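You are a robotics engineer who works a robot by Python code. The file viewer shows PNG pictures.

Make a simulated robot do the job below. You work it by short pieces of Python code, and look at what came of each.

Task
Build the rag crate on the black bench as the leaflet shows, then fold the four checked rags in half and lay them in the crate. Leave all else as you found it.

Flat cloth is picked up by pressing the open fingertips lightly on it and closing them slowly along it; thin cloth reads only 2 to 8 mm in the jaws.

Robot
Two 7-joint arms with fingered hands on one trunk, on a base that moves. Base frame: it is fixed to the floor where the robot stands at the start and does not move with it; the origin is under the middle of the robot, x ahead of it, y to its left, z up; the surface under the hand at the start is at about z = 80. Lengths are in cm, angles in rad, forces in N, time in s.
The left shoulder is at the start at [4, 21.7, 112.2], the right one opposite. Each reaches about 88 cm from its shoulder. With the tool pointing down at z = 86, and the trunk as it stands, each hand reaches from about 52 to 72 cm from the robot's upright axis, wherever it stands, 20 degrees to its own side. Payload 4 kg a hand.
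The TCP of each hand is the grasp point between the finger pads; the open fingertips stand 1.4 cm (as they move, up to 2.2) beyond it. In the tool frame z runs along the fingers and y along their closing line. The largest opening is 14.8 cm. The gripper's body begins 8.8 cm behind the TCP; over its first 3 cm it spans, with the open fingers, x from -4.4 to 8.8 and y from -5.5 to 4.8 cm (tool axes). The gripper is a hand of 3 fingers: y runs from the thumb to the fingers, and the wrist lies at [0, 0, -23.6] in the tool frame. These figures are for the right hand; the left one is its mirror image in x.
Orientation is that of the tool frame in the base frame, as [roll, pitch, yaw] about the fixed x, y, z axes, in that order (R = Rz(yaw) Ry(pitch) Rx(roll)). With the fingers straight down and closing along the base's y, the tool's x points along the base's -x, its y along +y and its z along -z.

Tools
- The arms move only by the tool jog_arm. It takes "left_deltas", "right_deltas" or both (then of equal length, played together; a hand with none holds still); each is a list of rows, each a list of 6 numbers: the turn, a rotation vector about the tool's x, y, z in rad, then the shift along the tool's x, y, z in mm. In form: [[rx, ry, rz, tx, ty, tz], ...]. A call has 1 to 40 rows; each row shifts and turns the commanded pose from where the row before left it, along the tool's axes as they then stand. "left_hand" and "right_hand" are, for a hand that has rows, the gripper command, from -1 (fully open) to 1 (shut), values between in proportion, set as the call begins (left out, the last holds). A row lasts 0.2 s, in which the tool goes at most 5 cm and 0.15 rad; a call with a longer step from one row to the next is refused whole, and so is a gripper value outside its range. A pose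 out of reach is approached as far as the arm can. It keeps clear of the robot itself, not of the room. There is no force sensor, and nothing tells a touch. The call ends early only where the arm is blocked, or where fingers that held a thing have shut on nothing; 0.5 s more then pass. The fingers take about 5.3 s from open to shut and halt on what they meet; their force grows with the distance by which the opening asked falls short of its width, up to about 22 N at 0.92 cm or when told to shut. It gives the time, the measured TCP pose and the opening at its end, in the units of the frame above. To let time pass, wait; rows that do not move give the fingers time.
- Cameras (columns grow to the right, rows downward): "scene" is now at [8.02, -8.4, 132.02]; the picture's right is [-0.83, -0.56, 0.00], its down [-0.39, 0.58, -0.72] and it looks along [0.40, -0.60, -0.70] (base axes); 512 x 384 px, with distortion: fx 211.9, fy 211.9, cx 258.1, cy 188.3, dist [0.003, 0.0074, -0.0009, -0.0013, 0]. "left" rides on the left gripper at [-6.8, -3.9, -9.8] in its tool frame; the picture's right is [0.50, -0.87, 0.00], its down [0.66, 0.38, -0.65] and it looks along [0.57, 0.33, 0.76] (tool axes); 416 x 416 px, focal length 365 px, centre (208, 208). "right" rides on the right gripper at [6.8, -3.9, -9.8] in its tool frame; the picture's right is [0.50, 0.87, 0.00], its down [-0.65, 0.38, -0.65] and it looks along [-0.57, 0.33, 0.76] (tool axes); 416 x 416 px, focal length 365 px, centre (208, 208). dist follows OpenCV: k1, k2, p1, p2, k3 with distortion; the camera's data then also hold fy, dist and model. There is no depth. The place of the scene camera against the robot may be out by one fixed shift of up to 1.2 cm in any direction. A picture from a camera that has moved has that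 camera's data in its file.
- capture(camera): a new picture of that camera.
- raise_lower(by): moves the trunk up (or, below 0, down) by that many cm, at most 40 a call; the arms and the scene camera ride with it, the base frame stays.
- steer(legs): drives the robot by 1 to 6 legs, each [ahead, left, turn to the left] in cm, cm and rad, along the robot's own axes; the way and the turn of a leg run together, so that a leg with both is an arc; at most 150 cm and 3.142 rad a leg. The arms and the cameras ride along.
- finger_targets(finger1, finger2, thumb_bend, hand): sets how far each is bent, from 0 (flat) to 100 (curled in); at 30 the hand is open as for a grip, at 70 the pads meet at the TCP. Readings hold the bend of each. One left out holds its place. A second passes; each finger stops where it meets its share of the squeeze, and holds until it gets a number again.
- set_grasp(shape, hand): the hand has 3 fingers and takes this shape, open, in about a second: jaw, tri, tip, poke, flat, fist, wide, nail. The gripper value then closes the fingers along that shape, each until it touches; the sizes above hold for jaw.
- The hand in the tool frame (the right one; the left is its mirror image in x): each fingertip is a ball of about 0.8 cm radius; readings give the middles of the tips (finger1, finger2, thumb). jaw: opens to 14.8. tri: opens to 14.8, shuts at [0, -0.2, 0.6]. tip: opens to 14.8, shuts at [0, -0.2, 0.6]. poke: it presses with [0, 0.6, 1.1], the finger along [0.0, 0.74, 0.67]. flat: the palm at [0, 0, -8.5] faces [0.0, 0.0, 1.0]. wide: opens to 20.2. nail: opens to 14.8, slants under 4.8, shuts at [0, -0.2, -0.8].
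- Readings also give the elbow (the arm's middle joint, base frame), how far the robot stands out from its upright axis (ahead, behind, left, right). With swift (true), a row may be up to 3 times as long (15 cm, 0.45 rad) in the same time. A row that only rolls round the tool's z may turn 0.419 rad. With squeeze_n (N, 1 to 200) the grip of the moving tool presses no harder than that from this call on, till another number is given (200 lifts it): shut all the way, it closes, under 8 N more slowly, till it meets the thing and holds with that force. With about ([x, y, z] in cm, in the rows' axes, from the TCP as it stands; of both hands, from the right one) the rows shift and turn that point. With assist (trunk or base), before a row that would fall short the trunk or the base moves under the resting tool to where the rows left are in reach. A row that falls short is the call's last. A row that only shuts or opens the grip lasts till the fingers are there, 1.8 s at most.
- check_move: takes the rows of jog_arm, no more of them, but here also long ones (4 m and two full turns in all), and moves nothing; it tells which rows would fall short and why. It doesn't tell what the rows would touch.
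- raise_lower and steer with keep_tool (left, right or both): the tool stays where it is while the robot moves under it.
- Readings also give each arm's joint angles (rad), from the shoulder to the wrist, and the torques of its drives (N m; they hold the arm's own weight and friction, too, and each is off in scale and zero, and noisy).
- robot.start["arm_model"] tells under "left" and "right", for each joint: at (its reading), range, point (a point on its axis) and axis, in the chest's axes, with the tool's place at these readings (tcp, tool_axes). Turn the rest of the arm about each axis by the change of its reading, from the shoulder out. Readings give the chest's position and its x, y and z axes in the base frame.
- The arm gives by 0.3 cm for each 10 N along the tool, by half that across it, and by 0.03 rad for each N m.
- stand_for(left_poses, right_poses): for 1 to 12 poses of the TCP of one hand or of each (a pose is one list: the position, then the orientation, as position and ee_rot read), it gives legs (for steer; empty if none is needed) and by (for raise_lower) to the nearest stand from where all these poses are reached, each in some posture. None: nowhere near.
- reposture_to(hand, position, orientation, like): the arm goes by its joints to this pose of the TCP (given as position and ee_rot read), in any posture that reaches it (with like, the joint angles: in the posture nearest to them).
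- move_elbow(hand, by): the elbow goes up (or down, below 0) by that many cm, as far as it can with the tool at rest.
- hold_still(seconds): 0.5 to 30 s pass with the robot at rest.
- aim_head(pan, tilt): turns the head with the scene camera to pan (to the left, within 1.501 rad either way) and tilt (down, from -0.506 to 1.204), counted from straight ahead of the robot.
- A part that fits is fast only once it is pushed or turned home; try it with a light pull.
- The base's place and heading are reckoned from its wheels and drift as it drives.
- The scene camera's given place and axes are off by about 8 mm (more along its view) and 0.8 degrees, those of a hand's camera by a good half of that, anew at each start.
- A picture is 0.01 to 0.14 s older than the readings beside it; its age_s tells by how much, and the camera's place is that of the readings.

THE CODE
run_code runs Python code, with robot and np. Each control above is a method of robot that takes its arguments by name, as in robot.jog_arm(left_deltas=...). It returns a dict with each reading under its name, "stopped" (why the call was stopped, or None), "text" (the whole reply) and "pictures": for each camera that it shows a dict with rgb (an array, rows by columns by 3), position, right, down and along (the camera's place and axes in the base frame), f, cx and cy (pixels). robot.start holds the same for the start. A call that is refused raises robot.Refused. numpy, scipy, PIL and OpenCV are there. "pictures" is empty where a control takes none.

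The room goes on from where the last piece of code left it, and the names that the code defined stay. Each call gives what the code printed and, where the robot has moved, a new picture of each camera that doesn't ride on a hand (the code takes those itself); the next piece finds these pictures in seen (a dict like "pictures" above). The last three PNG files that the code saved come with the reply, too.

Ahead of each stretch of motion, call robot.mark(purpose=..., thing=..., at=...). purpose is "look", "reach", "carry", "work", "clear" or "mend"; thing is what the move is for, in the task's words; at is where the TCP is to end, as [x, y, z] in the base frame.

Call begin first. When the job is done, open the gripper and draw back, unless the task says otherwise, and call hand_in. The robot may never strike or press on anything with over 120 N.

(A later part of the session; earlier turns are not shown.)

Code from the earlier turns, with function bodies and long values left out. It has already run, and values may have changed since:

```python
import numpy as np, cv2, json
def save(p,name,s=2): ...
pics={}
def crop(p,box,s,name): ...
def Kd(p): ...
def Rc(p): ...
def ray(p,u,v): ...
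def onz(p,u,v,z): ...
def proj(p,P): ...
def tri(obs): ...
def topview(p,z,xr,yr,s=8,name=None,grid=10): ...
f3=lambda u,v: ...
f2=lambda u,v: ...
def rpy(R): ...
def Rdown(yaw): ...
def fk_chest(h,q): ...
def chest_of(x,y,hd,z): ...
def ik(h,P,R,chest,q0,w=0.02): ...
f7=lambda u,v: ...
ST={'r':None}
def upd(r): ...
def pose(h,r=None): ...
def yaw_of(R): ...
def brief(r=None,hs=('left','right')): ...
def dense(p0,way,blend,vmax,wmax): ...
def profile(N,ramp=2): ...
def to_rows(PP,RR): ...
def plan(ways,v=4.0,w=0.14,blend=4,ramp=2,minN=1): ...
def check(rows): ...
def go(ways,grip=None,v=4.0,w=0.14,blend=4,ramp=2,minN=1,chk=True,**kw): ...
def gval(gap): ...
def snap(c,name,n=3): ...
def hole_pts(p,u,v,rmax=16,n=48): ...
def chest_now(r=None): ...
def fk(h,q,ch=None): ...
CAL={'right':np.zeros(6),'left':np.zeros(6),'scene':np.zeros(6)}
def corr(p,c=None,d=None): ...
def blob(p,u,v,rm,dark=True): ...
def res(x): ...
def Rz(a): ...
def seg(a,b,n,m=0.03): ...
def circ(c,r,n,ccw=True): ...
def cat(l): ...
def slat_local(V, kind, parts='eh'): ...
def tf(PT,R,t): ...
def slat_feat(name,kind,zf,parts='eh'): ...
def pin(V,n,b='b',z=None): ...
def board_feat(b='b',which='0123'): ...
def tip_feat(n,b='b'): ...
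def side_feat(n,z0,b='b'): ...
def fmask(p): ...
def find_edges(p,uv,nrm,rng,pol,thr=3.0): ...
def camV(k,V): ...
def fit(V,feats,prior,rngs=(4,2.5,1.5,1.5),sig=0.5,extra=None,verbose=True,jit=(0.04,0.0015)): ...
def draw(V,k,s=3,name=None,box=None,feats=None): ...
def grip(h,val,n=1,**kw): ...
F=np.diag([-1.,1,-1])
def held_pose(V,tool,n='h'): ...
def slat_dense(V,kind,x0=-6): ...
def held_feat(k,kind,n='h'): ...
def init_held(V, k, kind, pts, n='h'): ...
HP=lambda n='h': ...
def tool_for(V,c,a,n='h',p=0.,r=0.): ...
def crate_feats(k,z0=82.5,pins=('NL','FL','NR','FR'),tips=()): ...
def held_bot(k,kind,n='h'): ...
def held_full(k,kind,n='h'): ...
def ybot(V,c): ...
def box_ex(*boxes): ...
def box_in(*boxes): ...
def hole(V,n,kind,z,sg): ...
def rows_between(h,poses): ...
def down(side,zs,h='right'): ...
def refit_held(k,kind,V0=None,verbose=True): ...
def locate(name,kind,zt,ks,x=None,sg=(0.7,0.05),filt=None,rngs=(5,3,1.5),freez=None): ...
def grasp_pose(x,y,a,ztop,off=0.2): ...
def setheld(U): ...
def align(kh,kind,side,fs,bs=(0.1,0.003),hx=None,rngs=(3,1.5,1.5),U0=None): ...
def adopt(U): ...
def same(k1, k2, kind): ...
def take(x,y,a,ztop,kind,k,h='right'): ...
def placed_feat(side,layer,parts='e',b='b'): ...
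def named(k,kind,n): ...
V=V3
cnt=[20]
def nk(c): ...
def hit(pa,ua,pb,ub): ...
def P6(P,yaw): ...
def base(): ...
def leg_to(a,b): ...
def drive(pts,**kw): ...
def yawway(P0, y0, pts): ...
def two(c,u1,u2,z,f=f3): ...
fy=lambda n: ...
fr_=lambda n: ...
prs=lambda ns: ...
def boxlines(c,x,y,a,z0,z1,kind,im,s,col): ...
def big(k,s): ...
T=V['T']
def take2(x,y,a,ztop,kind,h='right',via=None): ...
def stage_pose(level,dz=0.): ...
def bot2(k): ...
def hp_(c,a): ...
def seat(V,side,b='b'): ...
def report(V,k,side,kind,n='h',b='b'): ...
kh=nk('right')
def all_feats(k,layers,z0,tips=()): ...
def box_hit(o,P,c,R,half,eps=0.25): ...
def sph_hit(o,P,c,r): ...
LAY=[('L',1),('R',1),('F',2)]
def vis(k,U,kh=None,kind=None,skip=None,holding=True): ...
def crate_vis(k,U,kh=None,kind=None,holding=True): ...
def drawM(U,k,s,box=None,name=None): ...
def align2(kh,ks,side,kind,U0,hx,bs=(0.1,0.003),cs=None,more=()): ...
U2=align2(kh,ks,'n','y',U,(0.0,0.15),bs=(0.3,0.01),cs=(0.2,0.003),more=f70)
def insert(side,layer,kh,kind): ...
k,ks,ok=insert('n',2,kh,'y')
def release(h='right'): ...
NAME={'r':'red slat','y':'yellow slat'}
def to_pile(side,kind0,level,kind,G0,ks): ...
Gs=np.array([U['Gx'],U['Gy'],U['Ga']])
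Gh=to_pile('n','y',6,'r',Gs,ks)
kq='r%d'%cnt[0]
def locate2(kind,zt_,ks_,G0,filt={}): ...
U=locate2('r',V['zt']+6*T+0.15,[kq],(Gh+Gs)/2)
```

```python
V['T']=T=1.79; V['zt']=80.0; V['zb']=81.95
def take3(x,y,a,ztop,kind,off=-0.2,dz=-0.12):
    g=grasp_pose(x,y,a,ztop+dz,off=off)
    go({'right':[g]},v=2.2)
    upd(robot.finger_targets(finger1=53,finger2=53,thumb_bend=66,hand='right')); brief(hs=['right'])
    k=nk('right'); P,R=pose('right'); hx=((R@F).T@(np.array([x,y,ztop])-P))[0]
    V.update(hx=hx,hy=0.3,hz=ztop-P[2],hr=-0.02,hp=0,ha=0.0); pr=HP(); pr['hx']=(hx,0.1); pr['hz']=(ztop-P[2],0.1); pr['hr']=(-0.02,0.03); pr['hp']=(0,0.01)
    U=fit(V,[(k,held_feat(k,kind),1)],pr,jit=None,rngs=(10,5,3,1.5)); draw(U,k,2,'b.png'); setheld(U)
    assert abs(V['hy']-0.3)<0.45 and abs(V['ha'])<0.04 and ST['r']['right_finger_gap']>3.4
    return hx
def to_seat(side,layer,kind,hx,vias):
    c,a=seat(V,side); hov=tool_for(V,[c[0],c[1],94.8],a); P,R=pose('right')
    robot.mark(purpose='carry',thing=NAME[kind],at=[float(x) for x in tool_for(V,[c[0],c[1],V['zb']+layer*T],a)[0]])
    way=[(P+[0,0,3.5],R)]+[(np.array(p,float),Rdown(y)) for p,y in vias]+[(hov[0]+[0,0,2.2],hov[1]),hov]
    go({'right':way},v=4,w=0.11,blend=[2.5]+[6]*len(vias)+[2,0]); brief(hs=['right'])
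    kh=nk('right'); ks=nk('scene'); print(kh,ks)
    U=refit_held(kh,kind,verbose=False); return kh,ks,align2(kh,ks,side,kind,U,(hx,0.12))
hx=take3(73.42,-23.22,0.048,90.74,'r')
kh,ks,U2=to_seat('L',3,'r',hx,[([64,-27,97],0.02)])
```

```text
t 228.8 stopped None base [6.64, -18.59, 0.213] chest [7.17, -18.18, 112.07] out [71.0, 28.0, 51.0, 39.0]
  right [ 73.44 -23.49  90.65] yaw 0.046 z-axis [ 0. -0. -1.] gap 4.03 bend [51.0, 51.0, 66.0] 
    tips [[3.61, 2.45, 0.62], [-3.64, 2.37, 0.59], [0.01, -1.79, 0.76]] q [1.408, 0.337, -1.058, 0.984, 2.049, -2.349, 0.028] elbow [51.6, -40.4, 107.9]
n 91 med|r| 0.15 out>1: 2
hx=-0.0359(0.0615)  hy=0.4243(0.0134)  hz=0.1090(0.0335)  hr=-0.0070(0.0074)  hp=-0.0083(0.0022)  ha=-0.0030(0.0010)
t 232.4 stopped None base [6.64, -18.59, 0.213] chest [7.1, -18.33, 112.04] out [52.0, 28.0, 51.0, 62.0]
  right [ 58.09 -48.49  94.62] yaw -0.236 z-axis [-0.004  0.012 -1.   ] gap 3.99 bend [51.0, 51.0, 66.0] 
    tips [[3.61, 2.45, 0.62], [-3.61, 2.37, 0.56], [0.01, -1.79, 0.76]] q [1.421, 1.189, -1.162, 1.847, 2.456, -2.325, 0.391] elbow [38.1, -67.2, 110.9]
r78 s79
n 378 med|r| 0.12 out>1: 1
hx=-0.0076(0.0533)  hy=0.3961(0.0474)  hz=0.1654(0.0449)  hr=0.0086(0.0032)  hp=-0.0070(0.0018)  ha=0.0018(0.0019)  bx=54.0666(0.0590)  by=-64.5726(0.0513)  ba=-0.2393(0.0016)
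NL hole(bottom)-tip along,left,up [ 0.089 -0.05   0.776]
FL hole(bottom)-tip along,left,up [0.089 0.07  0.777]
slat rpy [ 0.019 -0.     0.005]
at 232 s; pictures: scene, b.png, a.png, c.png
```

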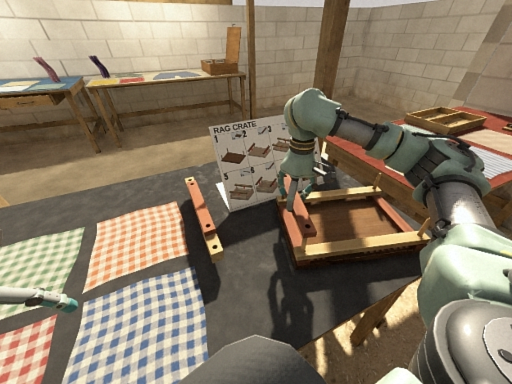

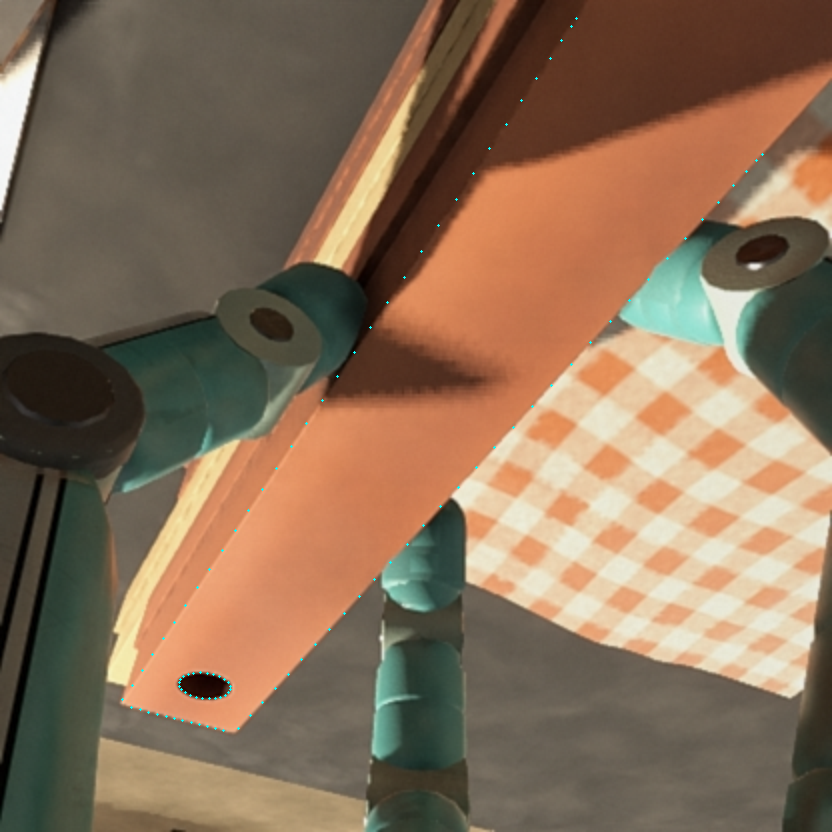

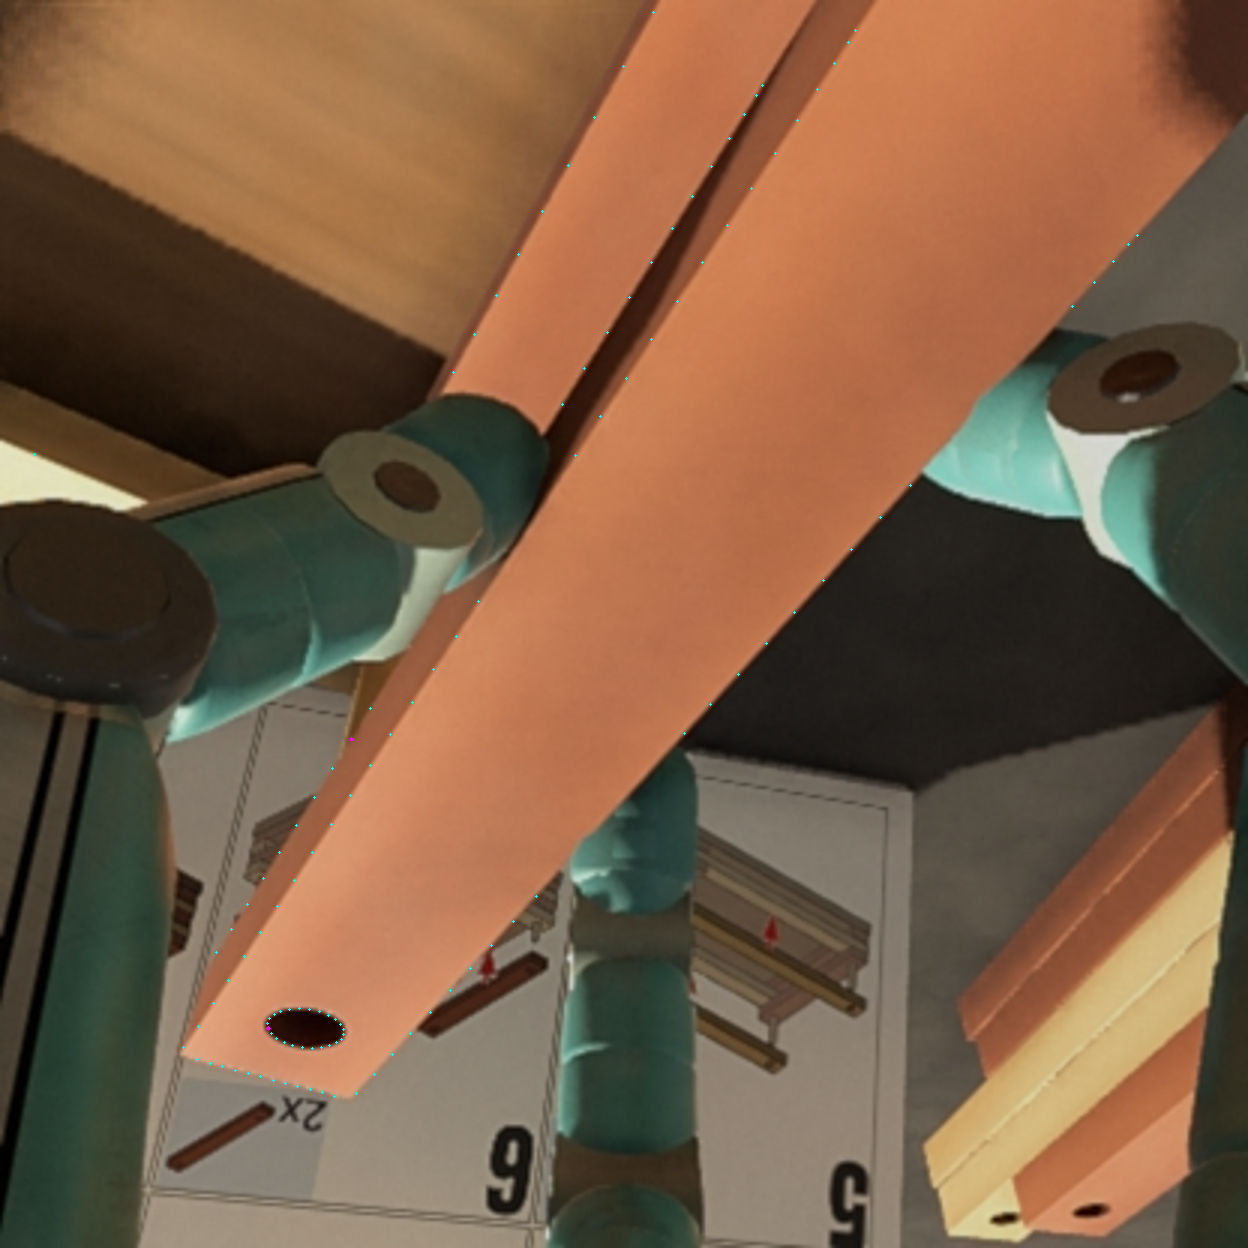

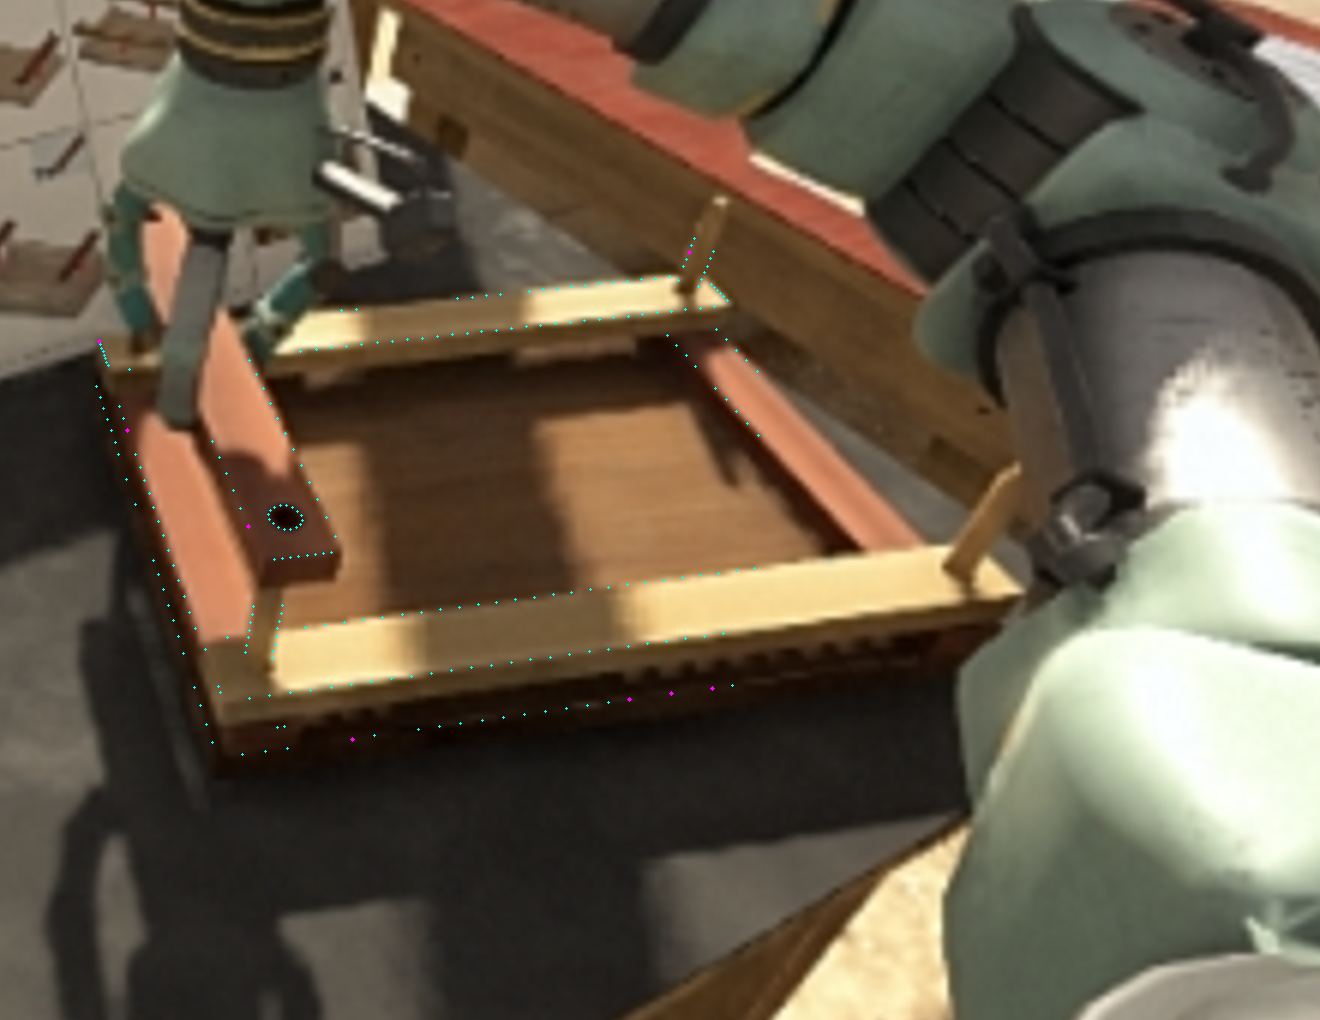

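```python
def to_pile(side,kind0,level,kind,G0,ks):
    U=locate2(kind,V['zt']+level*T,[ks],G0) if False else locate('G',kind,V['zt']+level*T,[ks],G0,sg=(0.5,0.03),rngs=(4,2,1.5))
    G0=np.array([U['Gx'],U['Gy'],U['Ga']])
    robot.mark(purpose='clear',thing=NAME[kind0],at=[float(x) for x in pose('right')[0]+[0,0,7]])
    release(); P,R=pose('right'); c,a=seat(V,side); zt_=V['zt']+level*T
    g=grasp_pose(*G0,zt_,off=-0.2); zz=max(96,zt_+5.5)
    robot.mark(purpose='reach',thing=NAME[kind],at=[float(x) for x in g[0]])
    way=[(np.r_[P[:2],zz]+Rz(a)@[0,0.2,0],Rdown(a)),([g[0][0]-7,g[0][1]-4,zz],Rdown(G0[2]+0.1*(a-G0[2]))),(g[0]+[0,0,4],g[1])]
    go({'right':way},v=4.5,w=0.13,blend=[2.0,4,0]); brief(hs=['right'])
    k=nk('right'); U=locate2(kind,zt_,[k,ks],G0); drawM(U,k,2,name='b.png')
    return np.array([U['Gx'],U['Gy'],U['Ga'],U['Gz']])
adopt(U2); k,ks,ok=insert('L',3,kh,'r')
assert ok
LAY.append(('L',3))
Gh=to_pile('L','r',5,'r',(73.6,-23.3,0.048),ks); print(Gh)
```

```text
t 234.1 stopped None base [6.64, -18.59, 0.213] chest [7.11, -18.34, 112.04] out [52.0, 28.0, 51.0, 62.0]
  right [ 58.02 -48.46  92.35] yaw -0.243 z-axis [-0.01  -0.004 -1.   ] gap 3.99 bend [51.0, 51.0, 66.0] 
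    tips [[3.46, 2.44, 0.61], [-3.62, 2.46, 0.54], [0.01, -1.79, 0.76]] q [1.361, 1.185, -1.157, 1.859, 2.384, -2.278, 0.372] elbow [38.1, -67.1, 109.9]
change in hand [-0.042 -0.001  0.006 -0.001 -0.002  0.001]
[14.91, 4.24, 8.62, 1.93, 0.09, 0.0, -0.08] [16.67, 2.19, 8.09, 1.28, 0.0, -0.12, -0.04]
t 235.9 stopped None base [6.64, -18.59, 0.213] chest [7.12, -18.34, 112.04] out [52.0, 28.0, 51.0, 62.0]
  right [ 58.02 -48.45  87.19] yaw -0.243 z-axis [-0.01  -0.004 -1.   ] gap 3.99 bend [51.0, 51.0, 66.0] 
    tips [[3.46, 2.44, 0.61], [-3.62, 2.46, 0.54], [0.01, -1.79, 0.76]] q [1.201, 1.185, -1.119, 1.868, 2.204, -2.129, 0.267] elbow [37.5, -67.3, 107.5]
change in hand [-0.032 -0.012  0.03  -0.005 -0.001  0.003]
[14.38, 6.74, 8.31, 2.69, 0.27, 0.04, -0.06]
n 98 med|r| 0.10 out>1: 0
Gx=73.6900(0.0425)  Gy=-23.3795(0.0228)  Ga=0.0527(0.0027)
t 240.2 stopped None base [6.64, -18.59, 0.213] chest [7.18, -18.18, 112.13] out [72.0, 28.0, 51.0, 39.0]
  right [ 73.56 -23.53  92.9 ] yaw 0.062 z-axis [ 0.003 -0.005 -1.   ] gap 7.88 bend [39.0, 39.0, 52.0] 
    tips [[5.75, 3.29, 0.62], [-5.74, 3.33, 0.53], [0.03, -4.21, 0.64]] q [1.438, 0.325, -1.028, 0.97, 2.091, -2.431, 0.059] elbow [51.7, -39.99, 109.1]
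n 164 med|r| 0.11 out>1: 1
Gx=73.8006(0.0796)  Gy=-23.3081(0.0616)  Ga=0.0529(0.0018)  Gz=88.9431(0.0705)
[ 73.801 -23.308   0.053  88.943]
at 240 s; pictures: scene, a.png, c.png, b.png
```

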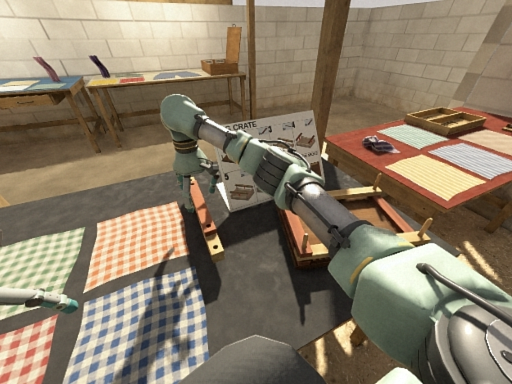

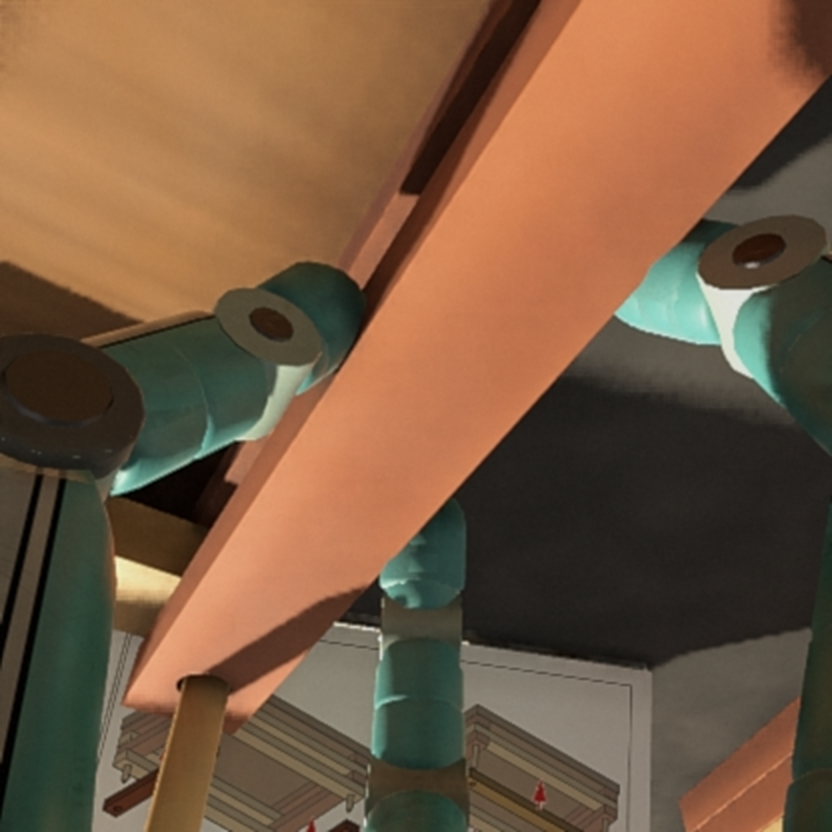

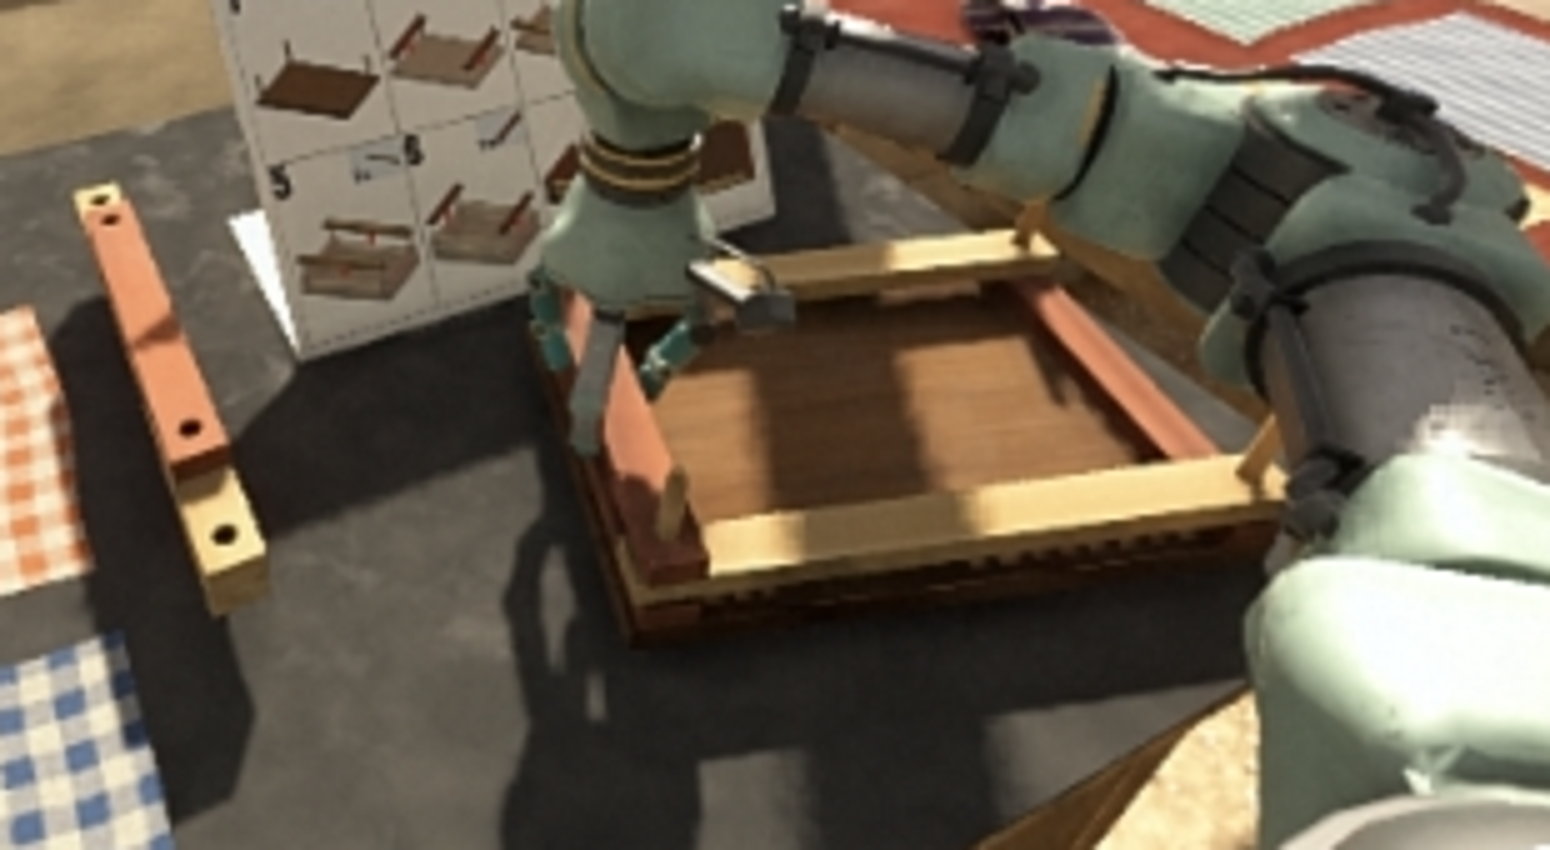

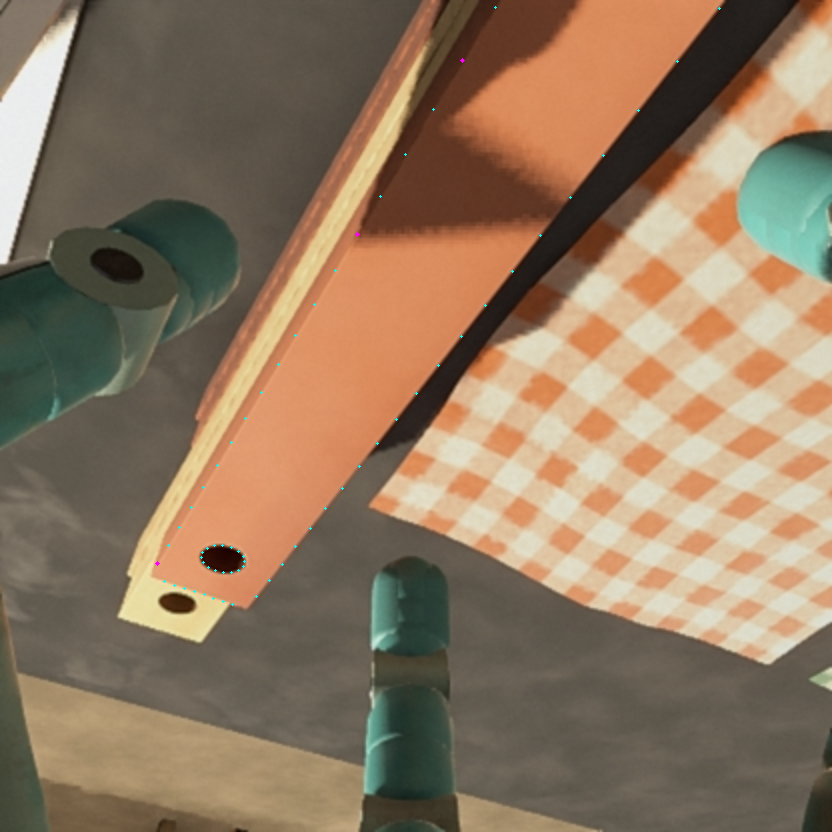

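```python
upd(robot.move_elbow(hand='right',by=7)); brief(hs=['right'])
hx=take3(*Gh,'r')
kh,ks,U2=to_seat('R',3,'r',hx,[([63,-28,97],0.0)])
```

```text
t 241.7 stopped None base [6.64, -18.59, 0.213] chest [7.17, -18.17, 112.11] out [72.0, 28.0, 51.0, 39.0]
  right [ 73.53 -23.51  92.88] yaw 0.062 z-axis [ 0.002 -0.005 -1.   ] gap 7.88 bend [39.0, 39.0, 52.0] 
    tips [[5.75, 3.29, 0.62], [-5.74, 3.33, 0.53], [0.03, -4.21, 0.64]] q [1.686, 0.379, -1.662, 0.97, 2.307, -1.937, -0.195] elbow [51.6, -41.5, 115.9]
t 244.6 stopped None base [6.64, -18.59, 0.213] chest [7.19, -18.18, 112.12] out [72.0, 28.0, 51.0, 39.0]
  right [ 73.83 -23.53  88.79] yaw 0.053 z-axis [ 0.002 -0.005 -1.   ] gap 3.99 bend [51.0, 51.0, 66.0] 
    tips [[3.54, 2.39, 0.61], [-3.54, 2.34, 0.61], [-0.05, -1.78, 0.62]] q [1.613, 0.375, -1.649, 0.96, 2.225, -1.866, -0.229] elbow [51.7, -41.4, 113.4]
n 92 med|r| 0.15 out>1: 6
hx=-0.0469(0.0638)  hy=0.4244(0.0136)  hz=0.2088(0.0335)  hr=0.0010(0.0076)  hp=-0.0046(0.0022)  ha=0.0035(0.0011)
t 249.8 stopped None base [6.64, -18.59, 0.213] chest [7.03, -18.45, 112.12] out [52.0, 28.0, 51.0, 77.0]
  right [ 49.79 -81.47  94.33] yaw -0.245 z-axis [-0.009  0.003 -1.   ] gap 3.99 bend [51.0, 51.0, 66.0] 
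    tips [[3.64, 2.27, 0.57], [-3.54, 2.34, 0.61], [-0.05, -1.78, 0.62]] q [1.885, 1.651, -1.634, 1.293, 2.302, -2.278, -0.649] elbow [23.2, -74.4, 112.0]
r85 s86
n 635 med|r| 0.15 out>1: 9
hx=-0.0060(0.0515)  hy=0.3639(0.0463)  hz=0.2546(0.0307)  hr=0.0007(0.0030)  hp=-0.0046(0.0015)  ha=0.0060(0.0016)  bx=54.0675(0.0509)  by=-64.5369(0.0482)  ba=-0.2392(0.0013)
NR hole(bottom)-tip along,left,up [-0.154 -0.108  0.619]
FR hole(bottom)-tip along,left,up [-0.154 -0.096  0.523]
slat rpy [0.001 0.004 0.001]
at 250 s; pictures: scene, b.png, a.png, c.png
```

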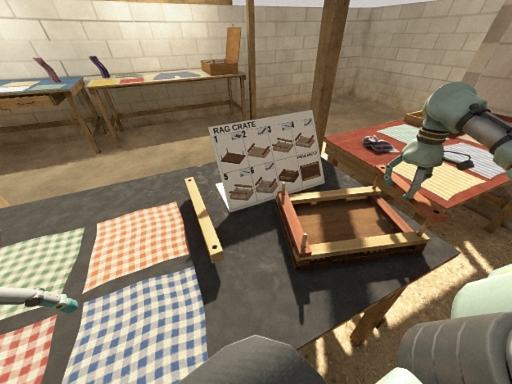

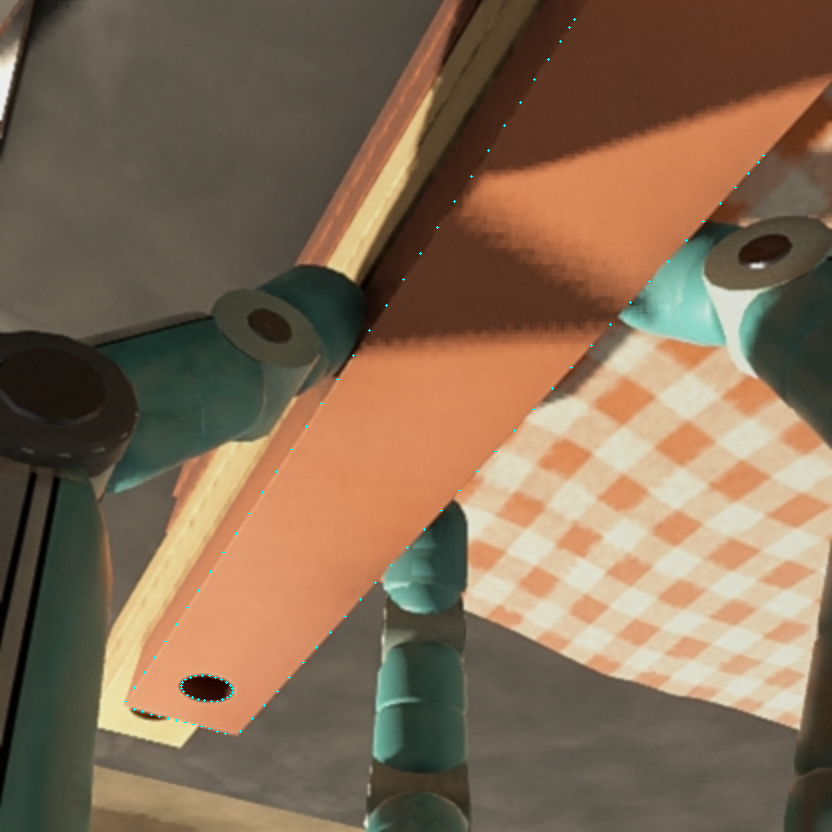

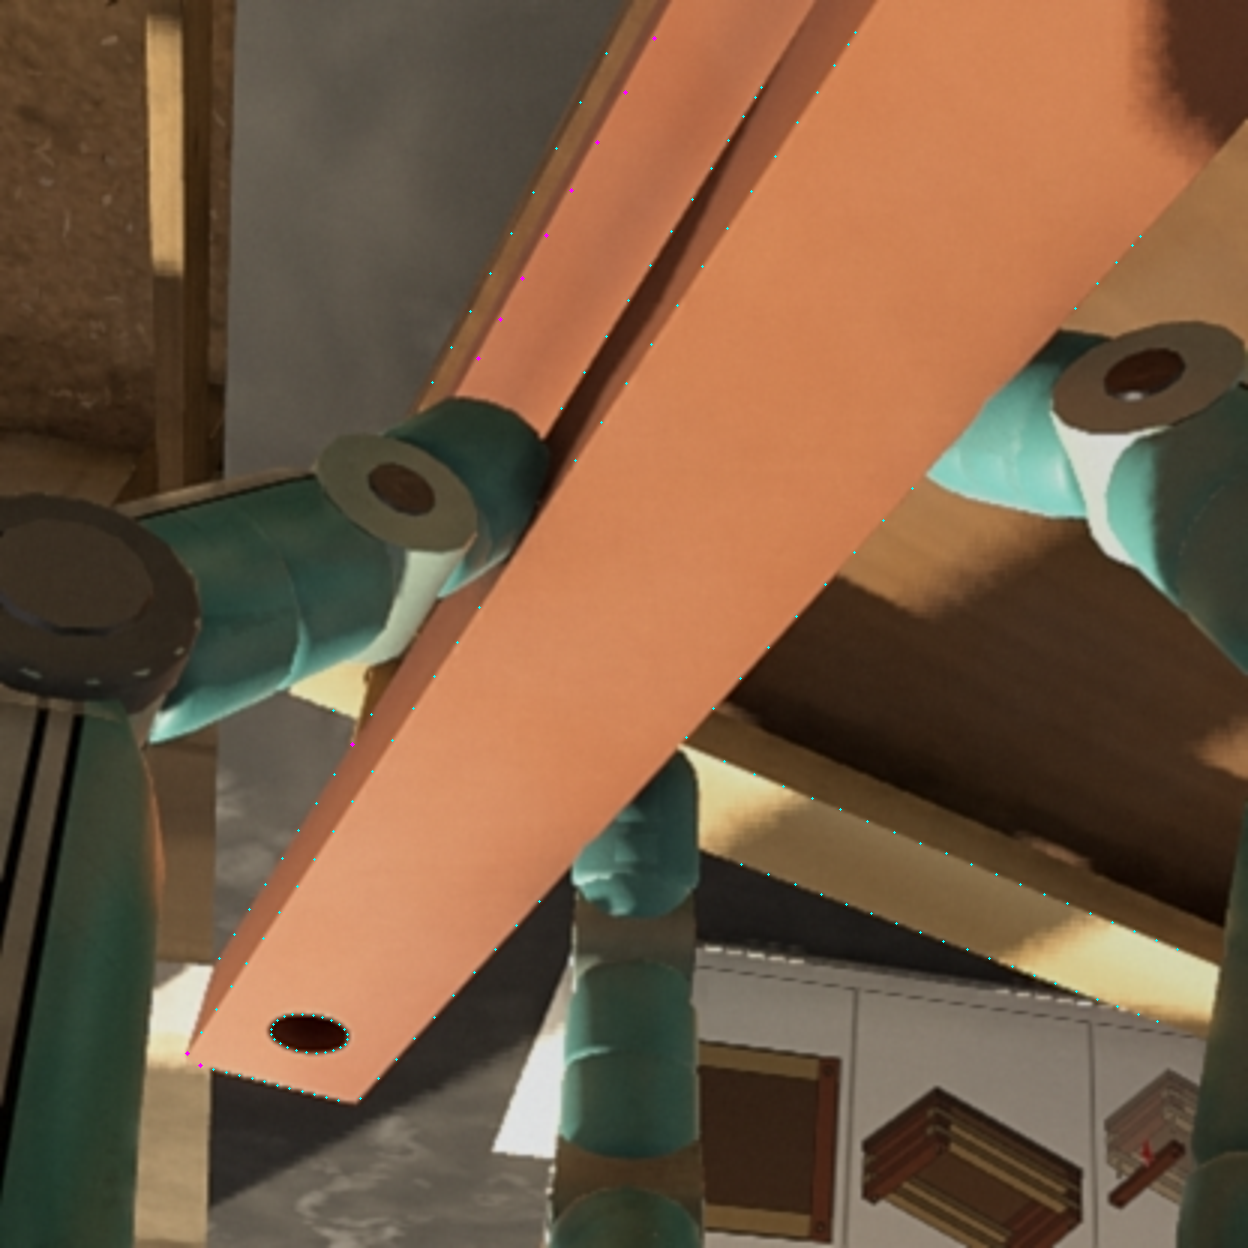

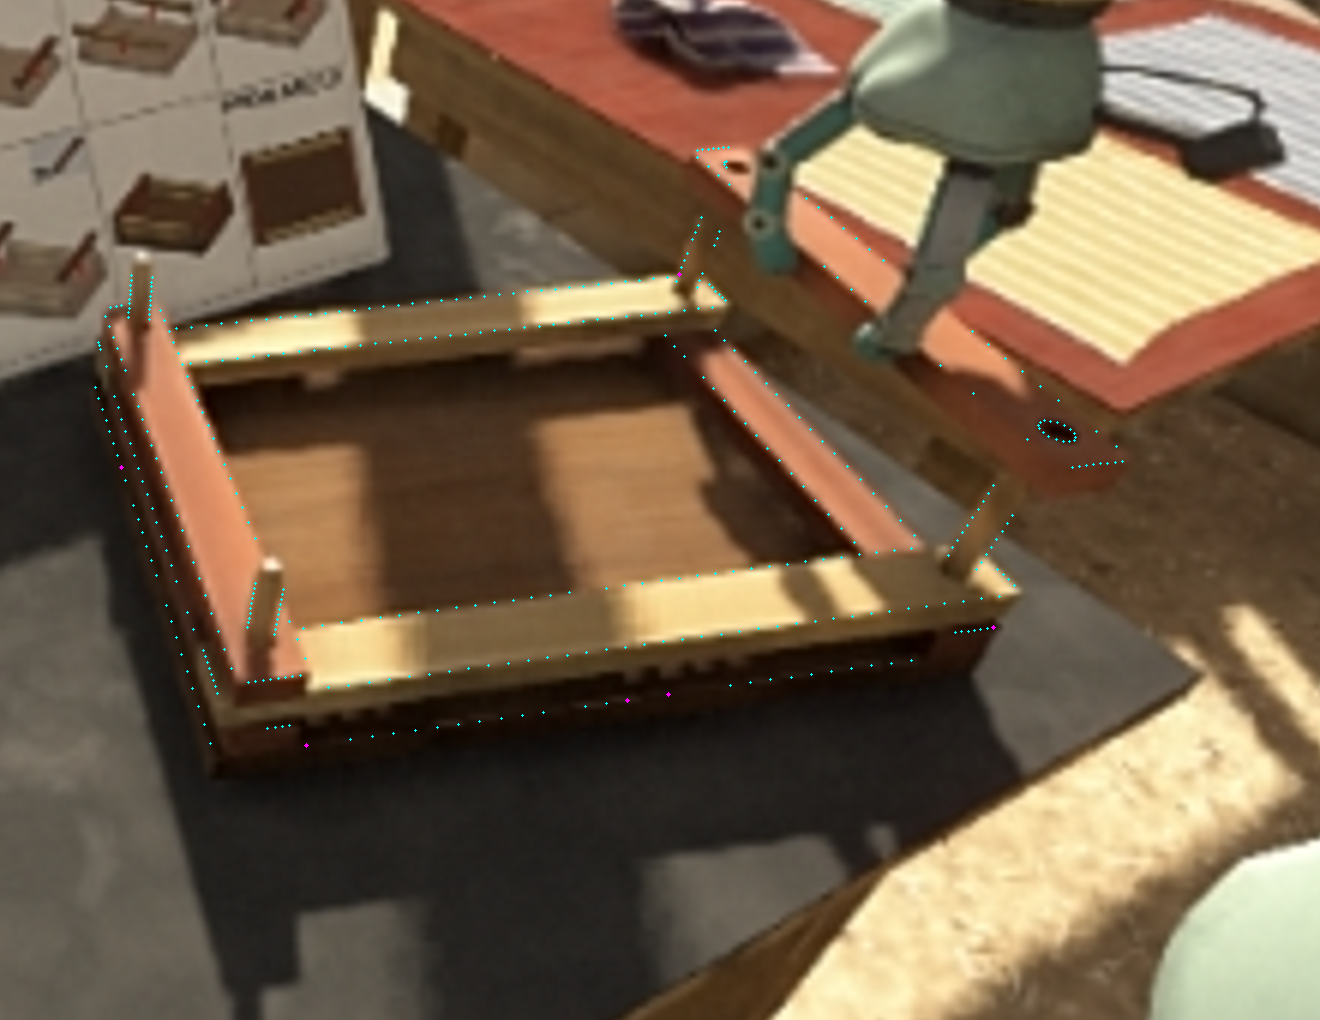

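```python
adopt(U2); k,ks,ok=insert('R',3,kh,'r')
assert ok
LAY.append(('R',3))
Gh=to_pile('R','r',4,'y',(73.7,-23.35,0.06),ks); print(Gh)
```

```text
t 251.5 stopped None base [6.64, -18.59, 0.213] chest [7.03, -18.45, 112.12] out [52.0, 28.0, 51.0, 77.0]
  right [ 50.02 -81.39  92.31] yaw -0.246 z-axis [-0.002  0.001 -1.   ] gap 3.99 bend [51.0, 51.0, 66.0] 
    tips [[3.64, 2.27, 0.57], [-3.54, 2.34, 0.61], [-0.05, -1.78, 0.62]] q [1.854, 1.662, -1.674, 1.307, 2.246, -2.154, -0.717] elbow [22.9, -74.4, 111.8]
change in hand [ 0.003  0.002 -0.005 -0.    -0.001 -0.   ]
[5.42, -6.92, 7.69, 1.5, -0.2, -0.06, -0.07] [5.47, -7.37, 8.06, 2.31, -0.01, -0.06, -0.04]
t 253.4 stopped None base [6.64, -18.59, 0.213] chest [7.06, -18.45, 112.12] out [52.0, 28.0, 51.0, 77.0]
  right [ 49.97 -81.33  87.08] yaw -0.246 z-axis [-0.002 -0.001 -1.   ] gap 3.95 bend [51.0, 51.0, 65.0] 
    tips [[3.51, 2.28, 0.6], [-3.52, 2.43, 0.62], [-0.05, -1.78, 0.62]] q [1.773, 1.674, -1.782, 1.321, 2.155, -1.887, -0.855] elbow [22.5, -74.5, 111.4]
change in hand [-0.007 -0.021  0.026 -0.005  0.001 -0.002]
[4.69, -3.47, 7.46, 1.6, 0.07, -0.43, -0.04]
n 128 med|r| 0.10 out>1: 0
Gx=73.2574(0.0367)  Gy=-23.3108(0.0175)  Ga=0.0530(0.0015)
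t 259.4 stopped None base [6.64, -18.59, 0.213] chest [7.17, -18.19, 112.07] out [72.0, 28.0, 51.0, 40.0]
  right [ 73.26 -23.54  91.29] yaw 0.051 z-axis [-0.     0.004 -1.   ] gap 7.88 bend [39.0, 39.0, 51.0] 
    tips [[5.71, 3.24, 0.63], [-5.7, 3.3, 0.6], [-0.05, -4.08, 0.54]] q [1.623, 0.394, -1.569, 1.0, 2.241, -1.963, -0.154] elbow [51.7, -42.1, 114.0]
n 206 med|r| 0.10 out>1: 2
Gx=73.3513(0.0782)  Gy=-23.2916(0.0614)  Ga=0.0532(0.0015)  Gz=87.1509(0.0691)
[ 73.351 -23.292   0.053  87.151]
at 259 s; pictures: scene, a.png, c.png, b.png
```

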